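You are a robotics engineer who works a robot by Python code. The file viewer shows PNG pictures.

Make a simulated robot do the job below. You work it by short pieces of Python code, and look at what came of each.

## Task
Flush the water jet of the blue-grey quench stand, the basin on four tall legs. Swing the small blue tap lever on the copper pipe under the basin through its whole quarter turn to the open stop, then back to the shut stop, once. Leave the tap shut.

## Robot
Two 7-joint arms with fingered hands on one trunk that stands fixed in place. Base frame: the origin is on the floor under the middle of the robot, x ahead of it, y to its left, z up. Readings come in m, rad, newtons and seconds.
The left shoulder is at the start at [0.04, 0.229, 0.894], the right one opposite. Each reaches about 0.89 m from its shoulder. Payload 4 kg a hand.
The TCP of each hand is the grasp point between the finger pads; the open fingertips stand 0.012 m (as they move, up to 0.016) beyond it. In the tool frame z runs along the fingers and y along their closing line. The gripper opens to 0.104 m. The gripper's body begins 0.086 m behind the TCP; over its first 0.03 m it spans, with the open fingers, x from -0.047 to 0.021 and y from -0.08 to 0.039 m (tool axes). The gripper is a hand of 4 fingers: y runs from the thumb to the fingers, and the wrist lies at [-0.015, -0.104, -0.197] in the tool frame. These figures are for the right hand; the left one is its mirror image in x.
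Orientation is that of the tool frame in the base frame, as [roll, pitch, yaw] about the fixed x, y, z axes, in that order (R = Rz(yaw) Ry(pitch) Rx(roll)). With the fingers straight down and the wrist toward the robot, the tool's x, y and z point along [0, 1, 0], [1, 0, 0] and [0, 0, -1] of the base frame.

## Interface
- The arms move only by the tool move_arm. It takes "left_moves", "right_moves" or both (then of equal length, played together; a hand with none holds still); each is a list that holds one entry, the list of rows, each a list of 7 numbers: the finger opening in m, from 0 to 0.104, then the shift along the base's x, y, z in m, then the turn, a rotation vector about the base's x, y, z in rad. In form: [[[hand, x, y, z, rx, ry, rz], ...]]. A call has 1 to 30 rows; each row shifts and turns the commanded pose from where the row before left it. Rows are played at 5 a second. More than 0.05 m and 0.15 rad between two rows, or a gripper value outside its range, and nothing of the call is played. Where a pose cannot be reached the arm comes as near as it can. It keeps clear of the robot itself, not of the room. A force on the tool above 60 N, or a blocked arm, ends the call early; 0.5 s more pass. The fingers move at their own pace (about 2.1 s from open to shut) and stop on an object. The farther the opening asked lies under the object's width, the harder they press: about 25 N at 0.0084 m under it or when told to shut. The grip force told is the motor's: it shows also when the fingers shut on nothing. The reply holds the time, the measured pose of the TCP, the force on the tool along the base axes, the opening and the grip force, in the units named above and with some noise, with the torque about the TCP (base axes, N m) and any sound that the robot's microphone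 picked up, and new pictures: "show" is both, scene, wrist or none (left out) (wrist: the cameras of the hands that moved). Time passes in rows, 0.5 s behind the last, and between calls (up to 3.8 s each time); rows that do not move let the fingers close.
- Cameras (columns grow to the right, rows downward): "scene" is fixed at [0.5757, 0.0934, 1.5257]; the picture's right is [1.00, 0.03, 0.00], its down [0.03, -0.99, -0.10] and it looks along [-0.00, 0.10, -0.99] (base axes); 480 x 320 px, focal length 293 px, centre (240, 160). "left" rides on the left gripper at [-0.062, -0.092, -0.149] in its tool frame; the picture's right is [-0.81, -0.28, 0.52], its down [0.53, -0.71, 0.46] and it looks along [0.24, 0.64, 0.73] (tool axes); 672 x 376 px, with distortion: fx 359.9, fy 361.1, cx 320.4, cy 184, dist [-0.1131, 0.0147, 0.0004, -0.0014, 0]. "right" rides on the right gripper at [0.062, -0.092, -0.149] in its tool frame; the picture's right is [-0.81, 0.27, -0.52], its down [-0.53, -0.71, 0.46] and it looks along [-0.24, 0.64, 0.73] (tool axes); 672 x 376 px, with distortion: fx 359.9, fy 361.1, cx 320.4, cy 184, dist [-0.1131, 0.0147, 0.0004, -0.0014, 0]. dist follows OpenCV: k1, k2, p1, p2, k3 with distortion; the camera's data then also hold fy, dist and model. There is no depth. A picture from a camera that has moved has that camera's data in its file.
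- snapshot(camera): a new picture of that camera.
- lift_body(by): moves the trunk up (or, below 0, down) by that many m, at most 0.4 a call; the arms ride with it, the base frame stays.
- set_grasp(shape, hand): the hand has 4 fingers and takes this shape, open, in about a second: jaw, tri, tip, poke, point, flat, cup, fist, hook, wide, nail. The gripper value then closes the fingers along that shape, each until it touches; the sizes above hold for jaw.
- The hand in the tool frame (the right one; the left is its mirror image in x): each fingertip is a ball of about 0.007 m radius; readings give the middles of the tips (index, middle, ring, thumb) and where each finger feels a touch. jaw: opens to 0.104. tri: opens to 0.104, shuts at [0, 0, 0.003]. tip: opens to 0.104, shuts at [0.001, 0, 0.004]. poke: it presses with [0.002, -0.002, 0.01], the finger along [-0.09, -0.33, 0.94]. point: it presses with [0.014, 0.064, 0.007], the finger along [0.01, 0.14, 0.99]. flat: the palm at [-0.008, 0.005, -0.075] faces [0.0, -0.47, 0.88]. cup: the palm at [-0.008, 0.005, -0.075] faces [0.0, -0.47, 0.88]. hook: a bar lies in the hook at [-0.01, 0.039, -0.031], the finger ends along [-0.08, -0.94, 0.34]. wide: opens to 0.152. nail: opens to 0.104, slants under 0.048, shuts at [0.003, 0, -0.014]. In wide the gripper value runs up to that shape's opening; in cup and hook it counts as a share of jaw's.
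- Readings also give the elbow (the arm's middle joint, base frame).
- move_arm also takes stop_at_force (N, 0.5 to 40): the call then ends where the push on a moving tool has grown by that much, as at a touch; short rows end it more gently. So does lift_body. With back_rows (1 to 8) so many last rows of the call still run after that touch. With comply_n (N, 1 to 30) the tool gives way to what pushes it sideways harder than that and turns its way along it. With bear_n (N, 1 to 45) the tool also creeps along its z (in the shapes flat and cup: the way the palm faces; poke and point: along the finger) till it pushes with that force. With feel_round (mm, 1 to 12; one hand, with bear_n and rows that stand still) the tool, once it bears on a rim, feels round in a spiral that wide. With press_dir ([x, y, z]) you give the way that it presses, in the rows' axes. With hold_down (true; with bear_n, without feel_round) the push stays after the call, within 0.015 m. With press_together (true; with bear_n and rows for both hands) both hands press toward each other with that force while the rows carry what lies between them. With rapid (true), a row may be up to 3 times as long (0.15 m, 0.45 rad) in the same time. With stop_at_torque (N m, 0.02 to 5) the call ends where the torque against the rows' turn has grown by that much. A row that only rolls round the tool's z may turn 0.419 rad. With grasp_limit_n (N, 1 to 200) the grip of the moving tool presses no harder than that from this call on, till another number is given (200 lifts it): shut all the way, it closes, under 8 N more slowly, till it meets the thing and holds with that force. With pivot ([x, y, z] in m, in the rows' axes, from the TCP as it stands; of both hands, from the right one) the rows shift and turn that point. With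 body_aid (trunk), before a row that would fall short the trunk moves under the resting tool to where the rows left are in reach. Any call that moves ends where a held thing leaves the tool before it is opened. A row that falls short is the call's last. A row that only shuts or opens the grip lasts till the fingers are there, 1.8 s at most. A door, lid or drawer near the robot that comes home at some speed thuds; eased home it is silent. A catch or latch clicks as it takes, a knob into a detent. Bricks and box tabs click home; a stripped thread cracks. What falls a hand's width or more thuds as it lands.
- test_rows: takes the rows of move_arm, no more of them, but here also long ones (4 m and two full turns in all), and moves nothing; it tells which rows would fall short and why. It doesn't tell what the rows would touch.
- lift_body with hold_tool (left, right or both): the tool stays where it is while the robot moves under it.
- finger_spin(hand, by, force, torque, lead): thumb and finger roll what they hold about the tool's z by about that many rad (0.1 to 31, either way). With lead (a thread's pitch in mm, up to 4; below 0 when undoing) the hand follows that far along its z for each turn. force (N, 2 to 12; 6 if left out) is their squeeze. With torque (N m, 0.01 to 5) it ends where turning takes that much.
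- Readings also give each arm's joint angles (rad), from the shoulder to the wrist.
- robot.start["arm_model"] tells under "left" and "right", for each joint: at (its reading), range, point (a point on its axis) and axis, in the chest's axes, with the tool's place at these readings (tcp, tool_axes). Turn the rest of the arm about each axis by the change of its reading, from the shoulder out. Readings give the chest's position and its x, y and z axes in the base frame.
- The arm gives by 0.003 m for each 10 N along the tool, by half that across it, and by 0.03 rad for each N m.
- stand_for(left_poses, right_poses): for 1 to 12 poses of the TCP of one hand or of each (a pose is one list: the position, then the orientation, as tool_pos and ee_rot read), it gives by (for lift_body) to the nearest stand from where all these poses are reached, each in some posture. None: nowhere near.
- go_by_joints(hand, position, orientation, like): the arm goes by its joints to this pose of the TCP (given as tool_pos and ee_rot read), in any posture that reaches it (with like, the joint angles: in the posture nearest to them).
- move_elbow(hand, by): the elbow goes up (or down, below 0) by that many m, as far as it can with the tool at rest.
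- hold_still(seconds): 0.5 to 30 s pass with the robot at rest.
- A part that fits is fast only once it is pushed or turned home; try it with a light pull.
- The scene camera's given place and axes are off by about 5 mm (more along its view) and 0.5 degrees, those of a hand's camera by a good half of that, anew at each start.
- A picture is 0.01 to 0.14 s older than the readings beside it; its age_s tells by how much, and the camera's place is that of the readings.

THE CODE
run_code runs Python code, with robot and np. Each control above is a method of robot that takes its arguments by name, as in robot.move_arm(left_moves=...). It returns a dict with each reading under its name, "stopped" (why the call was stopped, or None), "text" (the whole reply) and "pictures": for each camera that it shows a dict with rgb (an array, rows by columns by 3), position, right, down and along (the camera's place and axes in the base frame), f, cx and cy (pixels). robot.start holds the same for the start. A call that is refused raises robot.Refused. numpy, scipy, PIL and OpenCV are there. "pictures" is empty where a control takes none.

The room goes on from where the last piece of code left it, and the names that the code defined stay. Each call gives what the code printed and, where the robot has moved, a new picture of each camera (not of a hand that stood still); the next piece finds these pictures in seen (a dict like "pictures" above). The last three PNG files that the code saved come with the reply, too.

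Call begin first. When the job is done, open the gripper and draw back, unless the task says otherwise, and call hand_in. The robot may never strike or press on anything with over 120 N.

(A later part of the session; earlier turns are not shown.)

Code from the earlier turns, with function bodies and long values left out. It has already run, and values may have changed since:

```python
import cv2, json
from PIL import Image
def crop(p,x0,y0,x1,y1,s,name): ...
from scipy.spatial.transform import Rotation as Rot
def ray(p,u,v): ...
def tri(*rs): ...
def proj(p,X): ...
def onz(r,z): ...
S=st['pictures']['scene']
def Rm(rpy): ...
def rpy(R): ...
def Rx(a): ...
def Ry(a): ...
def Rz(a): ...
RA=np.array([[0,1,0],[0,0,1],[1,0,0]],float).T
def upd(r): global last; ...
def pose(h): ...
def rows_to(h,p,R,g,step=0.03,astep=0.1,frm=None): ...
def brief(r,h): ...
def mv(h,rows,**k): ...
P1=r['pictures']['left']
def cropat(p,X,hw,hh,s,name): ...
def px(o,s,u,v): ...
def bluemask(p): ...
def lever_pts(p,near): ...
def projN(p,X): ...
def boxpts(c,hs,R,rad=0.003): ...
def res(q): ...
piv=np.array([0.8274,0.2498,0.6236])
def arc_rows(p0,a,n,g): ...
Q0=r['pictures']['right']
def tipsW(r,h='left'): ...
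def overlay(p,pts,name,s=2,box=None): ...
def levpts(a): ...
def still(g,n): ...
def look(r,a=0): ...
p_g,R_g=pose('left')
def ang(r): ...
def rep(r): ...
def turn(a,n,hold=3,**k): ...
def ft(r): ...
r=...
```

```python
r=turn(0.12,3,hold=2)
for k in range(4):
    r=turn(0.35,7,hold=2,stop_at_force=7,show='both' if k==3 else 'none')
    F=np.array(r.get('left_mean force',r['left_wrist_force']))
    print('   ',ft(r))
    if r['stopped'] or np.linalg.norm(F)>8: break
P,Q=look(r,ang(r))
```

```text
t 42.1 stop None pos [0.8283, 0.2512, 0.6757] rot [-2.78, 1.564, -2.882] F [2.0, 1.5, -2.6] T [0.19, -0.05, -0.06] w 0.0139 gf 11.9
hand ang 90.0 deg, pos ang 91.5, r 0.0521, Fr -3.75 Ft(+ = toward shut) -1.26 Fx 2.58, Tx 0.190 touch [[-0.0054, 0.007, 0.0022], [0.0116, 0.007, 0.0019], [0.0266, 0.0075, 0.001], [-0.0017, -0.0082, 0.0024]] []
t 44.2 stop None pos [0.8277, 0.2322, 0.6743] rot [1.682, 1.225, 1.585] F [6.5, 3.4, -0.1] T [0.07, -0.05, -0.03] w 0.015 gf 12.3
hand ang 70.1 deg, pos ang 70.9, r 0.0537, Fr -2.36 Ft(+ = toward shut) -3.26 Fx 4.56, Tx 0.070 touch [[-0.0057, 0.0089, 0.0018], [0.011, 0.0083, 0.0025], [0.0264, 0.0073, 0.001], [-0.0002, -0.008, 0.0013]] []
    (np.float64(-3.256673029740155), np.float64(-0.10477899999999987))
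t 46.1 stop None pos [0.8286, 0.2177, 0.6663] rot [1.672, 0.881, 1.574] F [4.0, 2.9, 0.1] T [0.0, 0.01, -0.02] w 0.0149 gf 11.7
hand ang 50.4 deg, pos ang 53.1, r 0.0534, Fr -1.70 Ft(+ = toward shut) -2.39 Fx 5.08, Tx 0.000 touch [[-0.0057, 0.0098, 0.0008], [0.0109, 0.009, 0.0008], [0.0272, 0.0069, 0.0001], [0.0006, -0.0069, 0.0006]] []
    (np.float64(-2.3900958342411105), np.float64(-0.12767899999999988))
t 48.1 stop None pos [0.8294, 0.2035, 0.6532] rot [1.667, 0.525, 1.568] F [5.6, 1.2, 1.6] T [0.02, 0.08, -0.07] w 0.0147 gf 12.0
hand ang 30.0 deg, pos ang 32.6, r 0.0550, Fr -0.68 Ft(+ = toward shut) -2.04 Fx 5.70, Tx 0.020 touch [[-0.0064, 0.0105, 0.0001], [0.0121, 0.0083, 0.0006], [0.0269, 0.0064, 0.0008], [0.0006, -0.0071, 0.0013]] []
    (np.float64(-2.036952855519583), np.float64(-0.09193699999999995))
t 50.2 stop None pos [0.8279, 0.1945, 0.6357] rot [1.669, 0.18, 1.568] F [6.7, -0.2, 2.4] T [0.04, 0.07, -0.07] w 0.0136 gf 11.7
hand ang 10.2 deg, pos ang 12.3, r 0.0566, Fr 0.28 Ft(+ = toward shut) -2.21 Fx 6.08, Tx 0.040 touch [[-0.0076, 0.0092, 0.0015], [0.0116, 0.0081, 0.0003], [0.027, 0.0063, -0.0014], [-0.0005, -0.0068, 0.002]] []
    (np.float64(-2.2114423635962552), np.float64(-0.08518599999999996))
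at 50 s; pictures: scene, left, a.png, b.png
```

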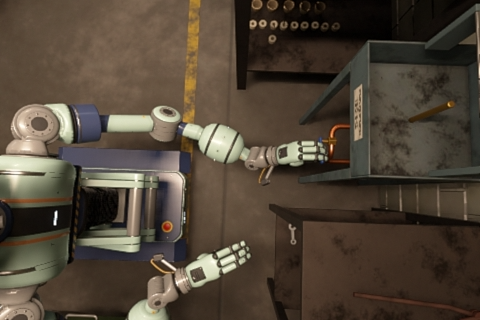

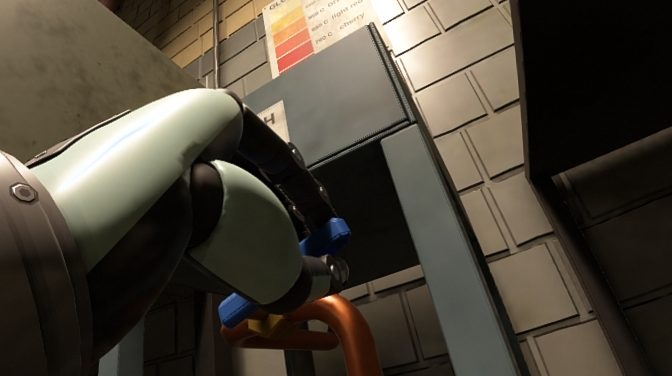

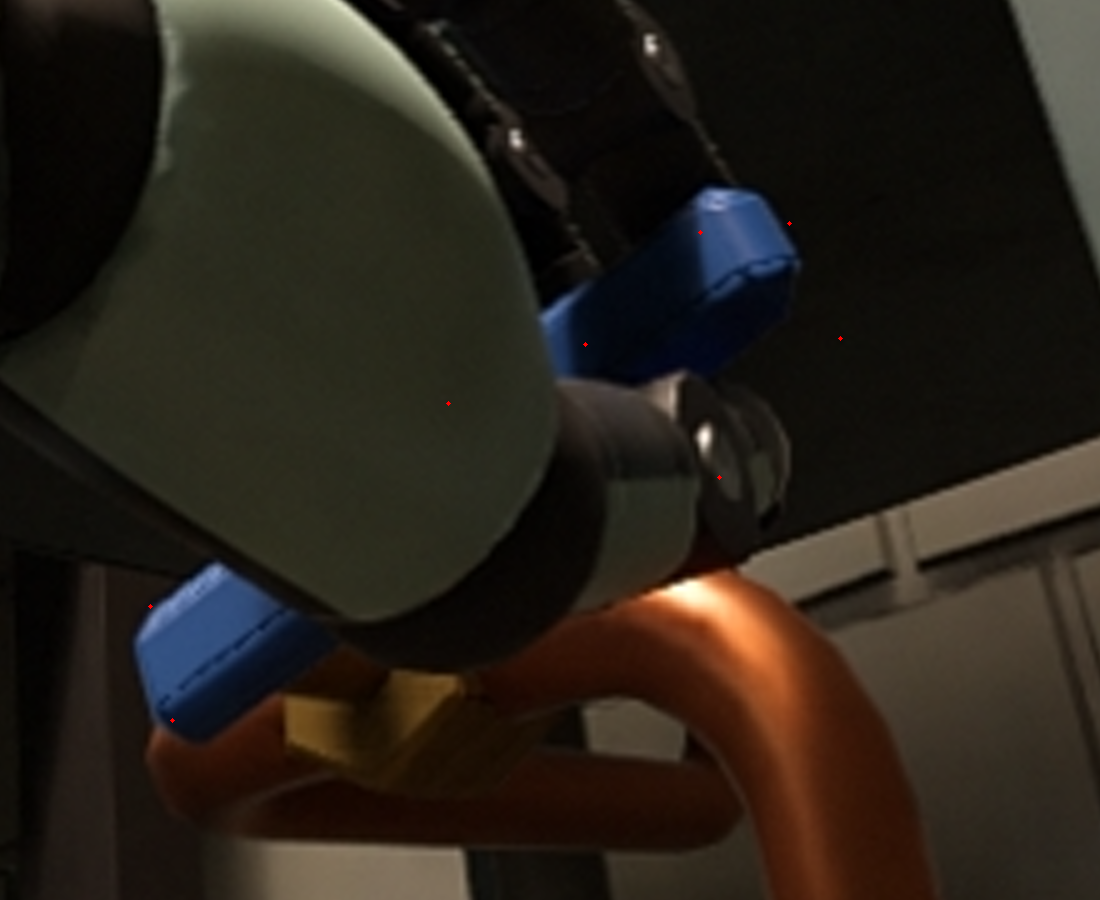

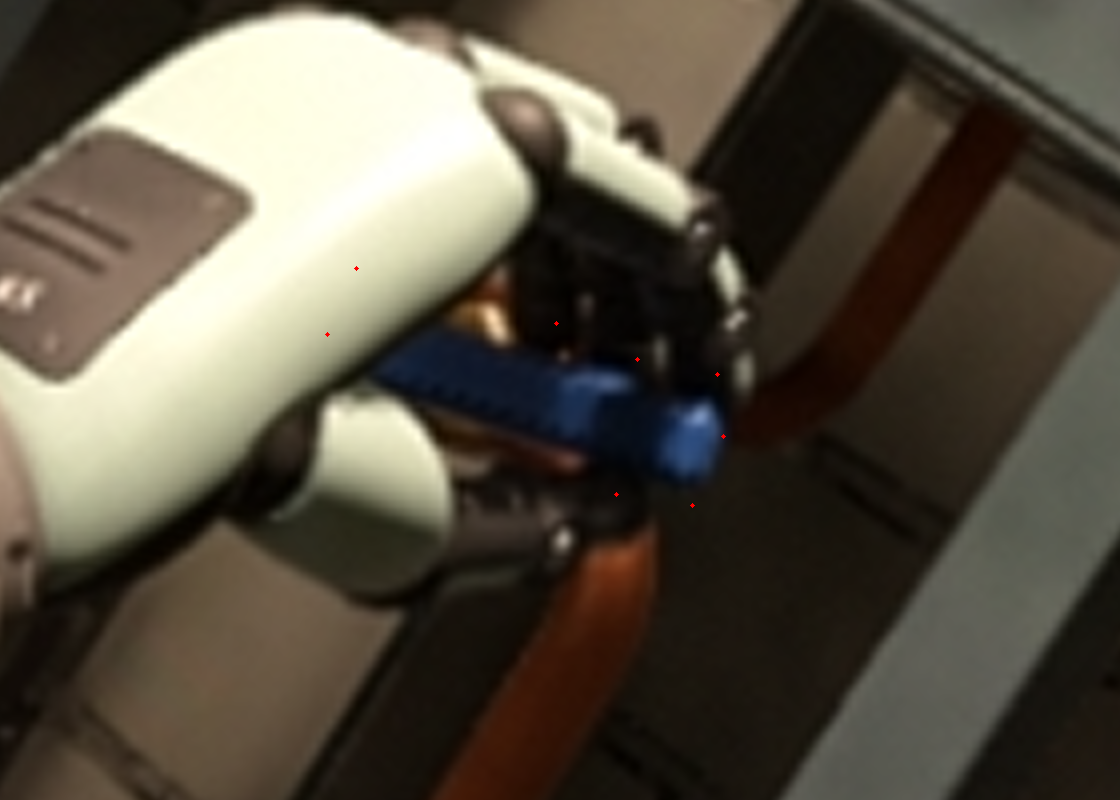

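```python
r=turn(0.14,4,hold=2,stop_at_force=5)
for k in range(7):
    r=turn(0.045,2,stop_at_force=5)
    f,tq=ft(r);print('   Ft %.2f torque about stem %.3f'%(f,tq))
    if r['stopped'] or tq<-0.36: break
P,Q=look(r,0)
```

```text
t 51.5 stop None pos [0.8275, 0.1937, 0.6282] rot [1.667, 0.039, 1.571] F [6.5, 0.1, 2.2] T [0.01, 0.04, -0.06] w 0.0131 gf 12.0
hand ang 2.1 deg, pos ang 4.7, r 0.0563, Fr 0.03 Ft(+ = toward shut) -2.41 Fx 6.95, Tx 0.010 touch [[-0.0071, 0.0092, 0.0003], [0.0108, 0.0065, 0.001], [0.0263, 0.0044, 0.0001], [0.0015, -0.0074, 0.0026]] []
t 52.7 stop None pos [0.8286, 0.193, 0.6251] rot [1.668, -0.01, 1.575] F [5.0, -0.7, 1.8] T [0.01, 0.06, -0.05] w 0.0131 gf 12.0
hand ang -0.7 deg, pos ang 1.5, r 0.0568, Fr 0.46 Ft(+ = toward shut) -1.97 Fx 5.23, Tx 0.010 touch [[-0.0076, 0.0095, 0.0004], [0.0116, 0.0062, 0.0011], [0.0265, 0.0054, 0.0003], [0.0016, -0.0075, 0.0018]] []
   Ft -1.97 torque about stem -0.102
t 53.9 stop None pos [0.8292, 0.1929, 0.6223] rot [1.668, -0.048, 1.57] F [7.6, -0.8, 3.0] T [0.07, 0.1, -0.04] w 0.0139 gf 12.1
hand ang -2.9 deg, pos ang -1.3, r 0.0569, Fr -0.29 Ft(+ = toward shut) -2.66 Fx 7.08, Tx 0.070 touch [[-0.0064, 0.0087, 0.0003], [0.0108, 0.0081, 0.0008], [0.0267, 0.0062, 0.0012], [-0.0003, -0.0074, 0.0023]] []
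   Ft -2.66 torque about stem -0.082
t 55.1 stop None pos [0.8284, 0.1922, 0.6199] rot [1.669, -0.097, 1.571] F [7.9, -0.8, 2.3] T [0.04, 0.1, -0.06] w 0.014 gf 12.3
hand ang -5.7 deg, pos ang -3.7, r 0.0577, Fr 0.85 Ft(+ = toward shut) -2.46 Fx 7.58, Tx 0.040 touch [[-0.0064, 0.0088, 0.0004], [0.011, 0.0078, 0.0007], [0.0271, 0.0053, 0.0015], [0.0001, -0.0075, 0.0017]] []
   Ft -2.46 torque about stem -0.102
t 56.3 stop None pos [0.8285, 0.1939, 0.6183] rot [1.666, -0.138, 1.569] F [8.4, -0.4, 4.1] T [0.06, 0.07, 0.0] w 0.0142 gf 12.3
hand ang -8.0 deg, pos ang -5.4, r 0.0562, Fr 0.48 Ft(+ = toward shut) -3.48 Fx 7.64, Tx 0.060 touch [[-0.0058, 0.0097, -0.0002], [0.0112, 0.0078, 0.0012], [0.026, 0.007, 0.001], [-0.0001, -0.0071, 0.0011]] []
   Ft -3.48 torque about stem -0.135
t 57.5 stop None pos [0.8276, 0.1936, 0.6171] rot [1.667, -0.187, 1.571] F [7.0, -1.9, 6.0] T [-0.03, 0.09, -0.05] w 0.0127 gf 11.8
hand ang -10.8 deg, pos ang -6.6, r 0.0566, Fr 0.69 Ft(+ = toward shut) -5.26 Fx 6.56, Tx -0.030 touch [[-0.0064, 0.0115, -0.0003], [0.0105, 0.0078, -0.001], [0.0275, 0.0044, 0.0002], [0.0006, -0.0059, 0.0014]] []
   Ft -5.26 torque about stem -0.328
t 59.0 stop None pos [0.829, 0.194, 0.6171] rot [1.661, -0.228, 1.573] F [8.5, -1.0, 7.8] T [-0.01, 0.05, 0.0] w 0.0132 gf 11.6
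hand ang -13.2 deg, pos ang -6.6, r 0.0562, Fr 0.11 Ft(+ = toward shut) -7.38 Fx 8.15, Tx -0.010 touch [[-0.0066, 0.013, -0.0006], [0.0109, 0.0086, -0.0001], [0.0259, 0.0046, 0.0011], [0.0002, -0.0044, 0.0008]] []
   Ft -7.38 torque about stem -0.425
at 59 s; pictures: scene, left, a.png, b.png
```

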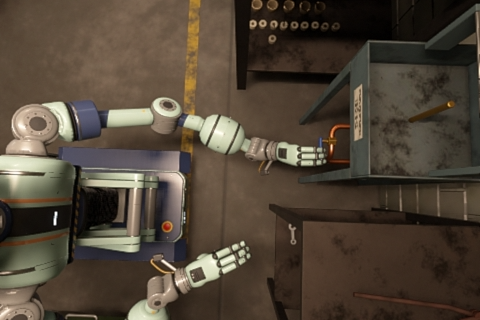

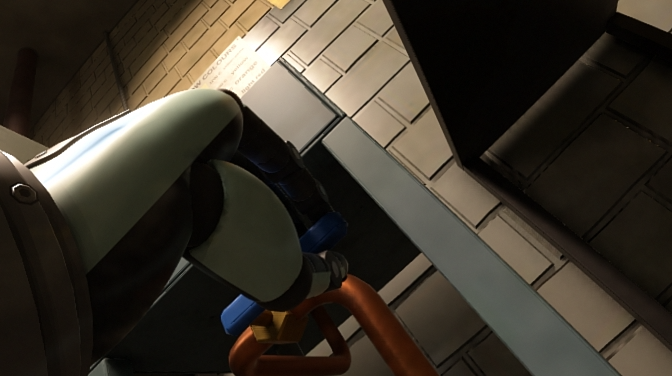

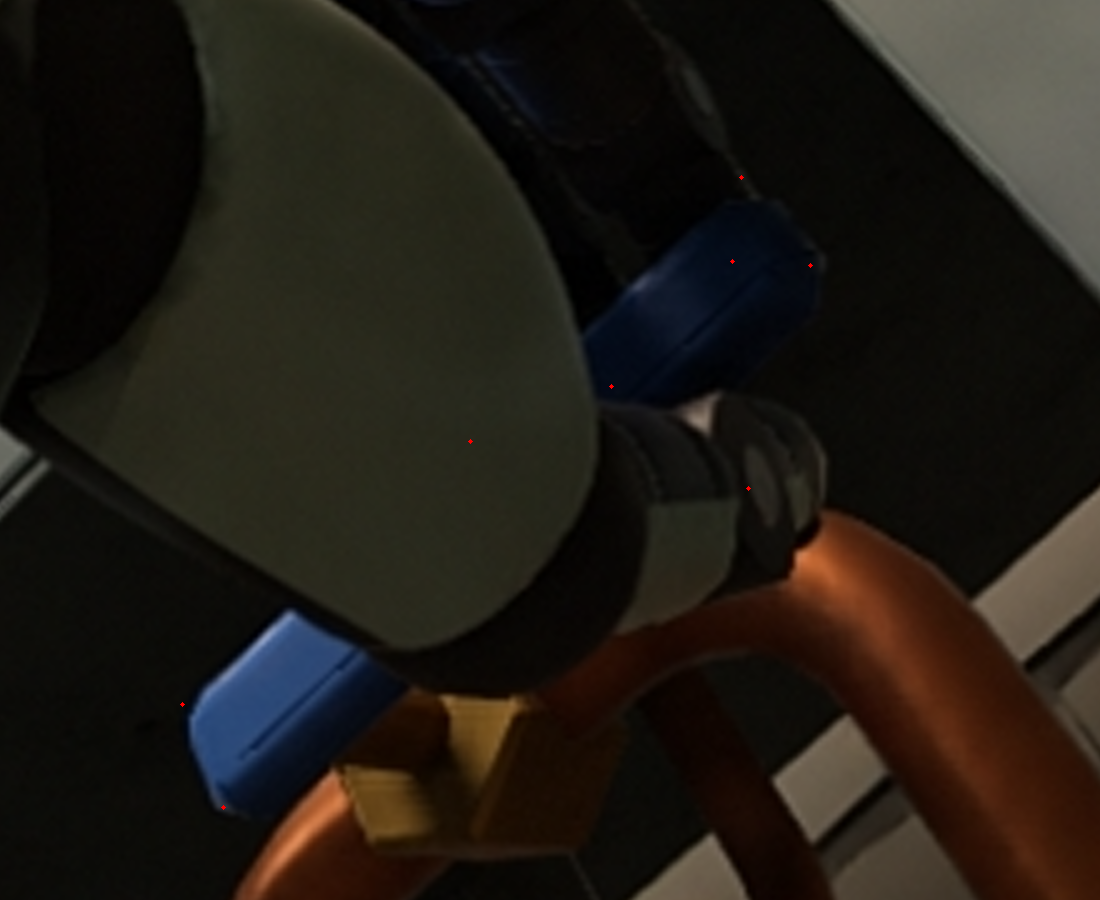

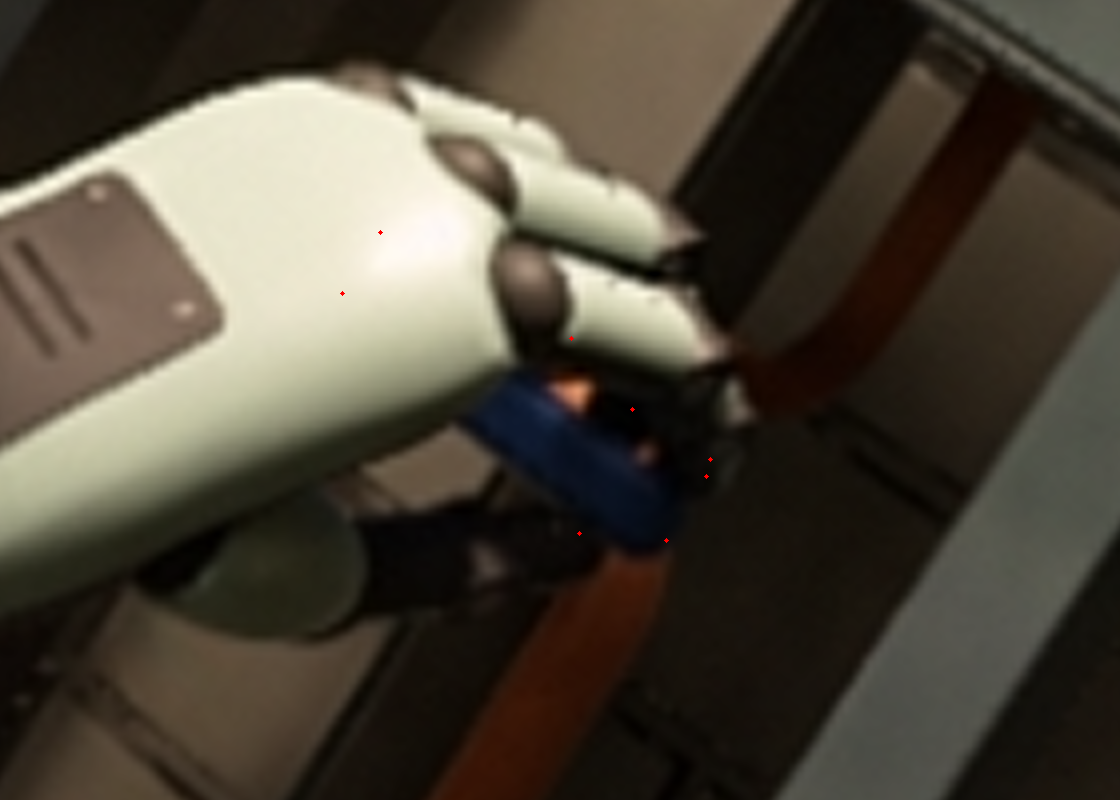

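```python
r=mv('left',still(0.055,6))
print(r.get('left_mean force'),r.get('left_touch'),tipsW(r))
T=tipsW(r)
if r.get('left_touch') in (None,[]) or all(t is None for t in r.get('left_touch')):
    r=mv('left',[[0.055,-0.004,0,0.003,0,0,0]]+[[0.055,-0.008,0,0,0,0,0]]*6,stop_at_force=4)
    print(r.get('left_touch'))
```

```text
t 63.0 stop None pos [0.8321, 0.1928, 0.6199] rot [1.661, -0.228, 1.573] F [0.1, 0.0, 0.2] T [0.01, 0.02, -0.03] w 0.0547 gf 0.0
[0.87, 0.07, -0.56] None [[0.8395 0.1789 0.6514]
 [0.8392 0.1962 0.6553]
 [0.8351 0.2118 0.6603]
 [0.832  0.2012 0.5854]]
t 65.5 stop None pos [0.7753, 0.1939, 0.6123] rot [1.671, -0.228, 1.57] F [0.2, 1.3, 0.4] T [-0.02, 0.02, 0.0] w 0.0547 gf 0.0
None
at 66 s; pictures: scene, left
```

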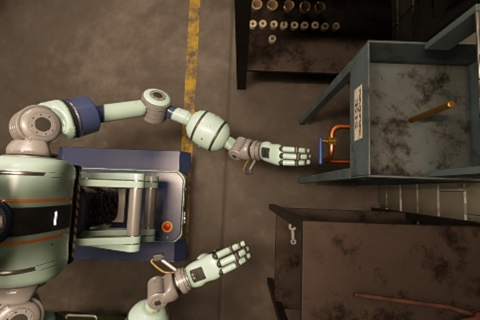

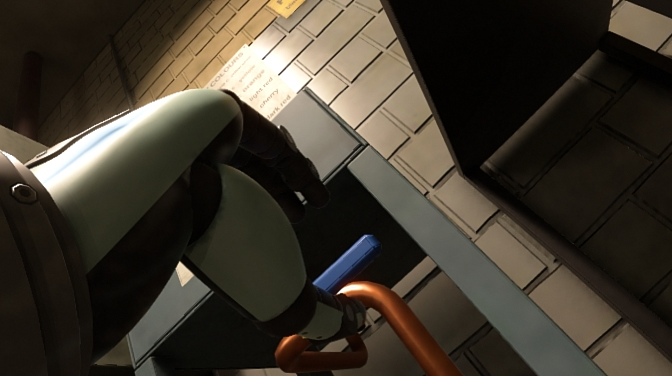

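```python
p,R=pose('left')
r=mv('left',rows_to('left',p+[-0.06,0,0.005],R,0.055,step=0.02))
r=mv('left',rows_to('left',[0.65,0.29,0.65],RA@Rx(0.6),0.104)+still(0.104,3),show='both')
PE=r['pictures']['left']
upd(robot.hold_still(seconds=2))
QE=robot.snapshot(camera='right')['pictures']['right']
PE=robot.snapshot(camera='left')['pictures']['left']
SE=robot.snapshot(camera='scene')['pictures']['scene']
def lever_angle(p):
    pts=lever_pts(p,[0.827,0.22,0.623]);W=[]
    for u,v in pts:
        o,d=ray(p,u,v);W.append(o+d*(0.8274-o[0])/d[0])
    W=np.array(W)[:,1:];c=W.mean(0);e=np.linalg.svd(W-c,full_matrices=False)[2][0]
    e=e*np.sign(-e[0]);return np.degrees(np.arctan2(e[1],-e[0])),c,len(W)
for n,p in (('left start',P1),('left end',PE),('right start',Q0),('right end',QE)): print(n,lever_angle(p))
Image.fromarray(np.hstack([cv2.resize(x['rgb'][0:230,280:480],None,fx=3,fy=3,interpolation=cv2.INTER_CUBIC) for x in (S,SE)])).save('a.png')
Image.fromarray(np.hstack([cv2.resize(x['rgb'][100:190,110:230],None,fx=5,fy=5,interpolation=cv2.INTER_CUBIC) for x in (Q0,QE)])).save('b.png')
```

```text
t 66.7 stop None pos [0.7144, 0.1941, 0.6179] rot [1.672, -0.229, 1.568] F [-0.3, -1.2, -0.4] T [-0.01, 0.01, 0.0] w 0.0547 gf 0.0
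t 68.6 stop None pos [0.649, 0.289, 0.653] rot [2.174, -0.001, 1.574] F [-0.4, -0.1, 0.2] T [-0.02, -0.02, 0.0] w 0.0971 gf 0.1
left start (np.float64(0.8778464049000848), array([0.216 , 0.6243]), 1387)
left end (np.float64(0.7737373739200537), array([0.2181, 0.624 ]), 1388)
right start (np.float64(0.2022155412046826), array([0.2222, 0.6185]), 475)
right end (np.float64(0.2954016924009109), array([0.2214, 0.6181]), 479)
at 71 s; pictures: scene, left, a.png, b.png
```

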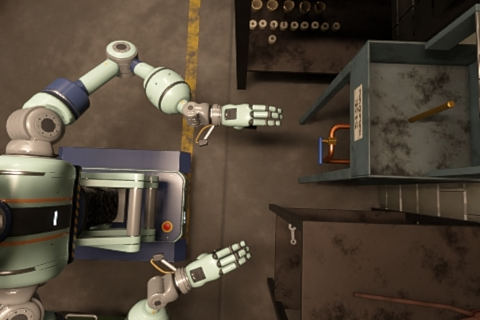

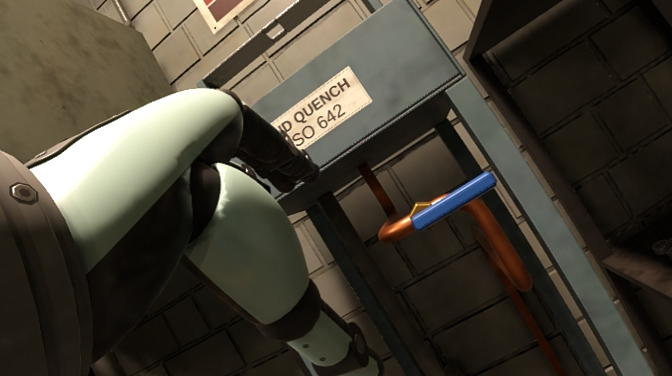

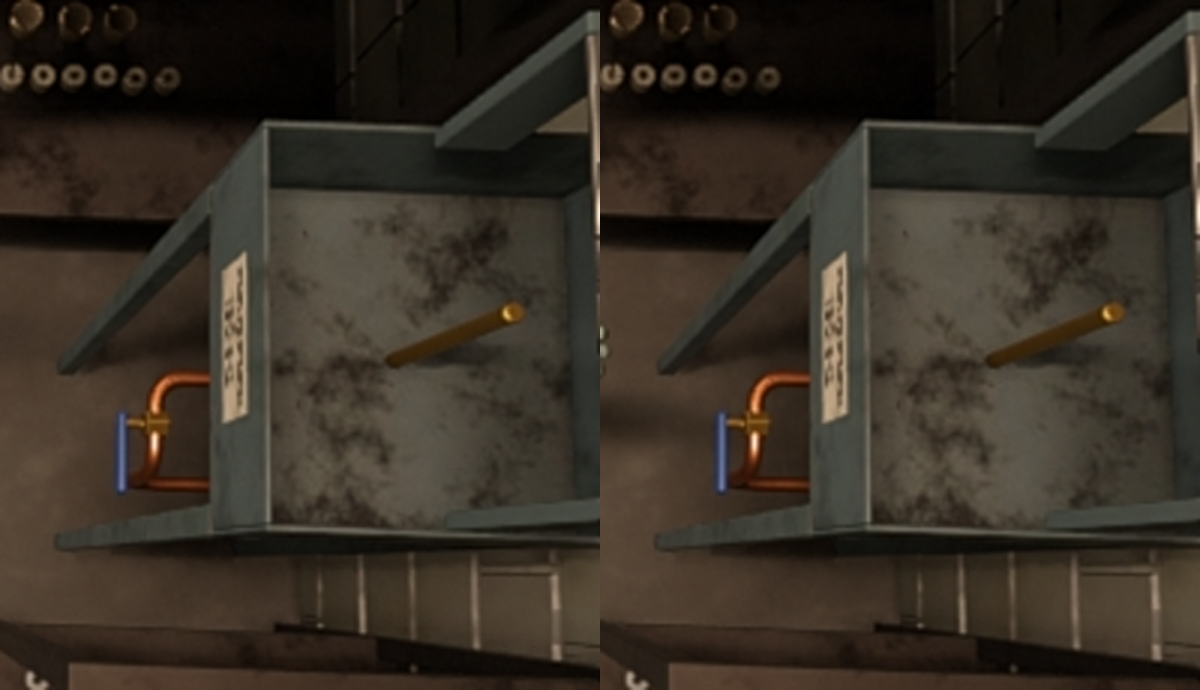

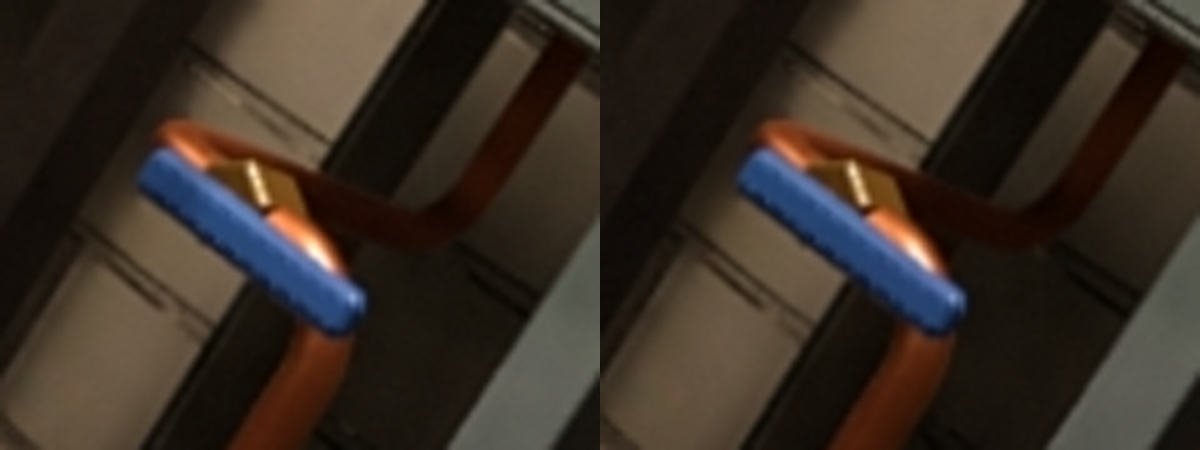

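Request:
hand_in()

```text
Handed in.
```

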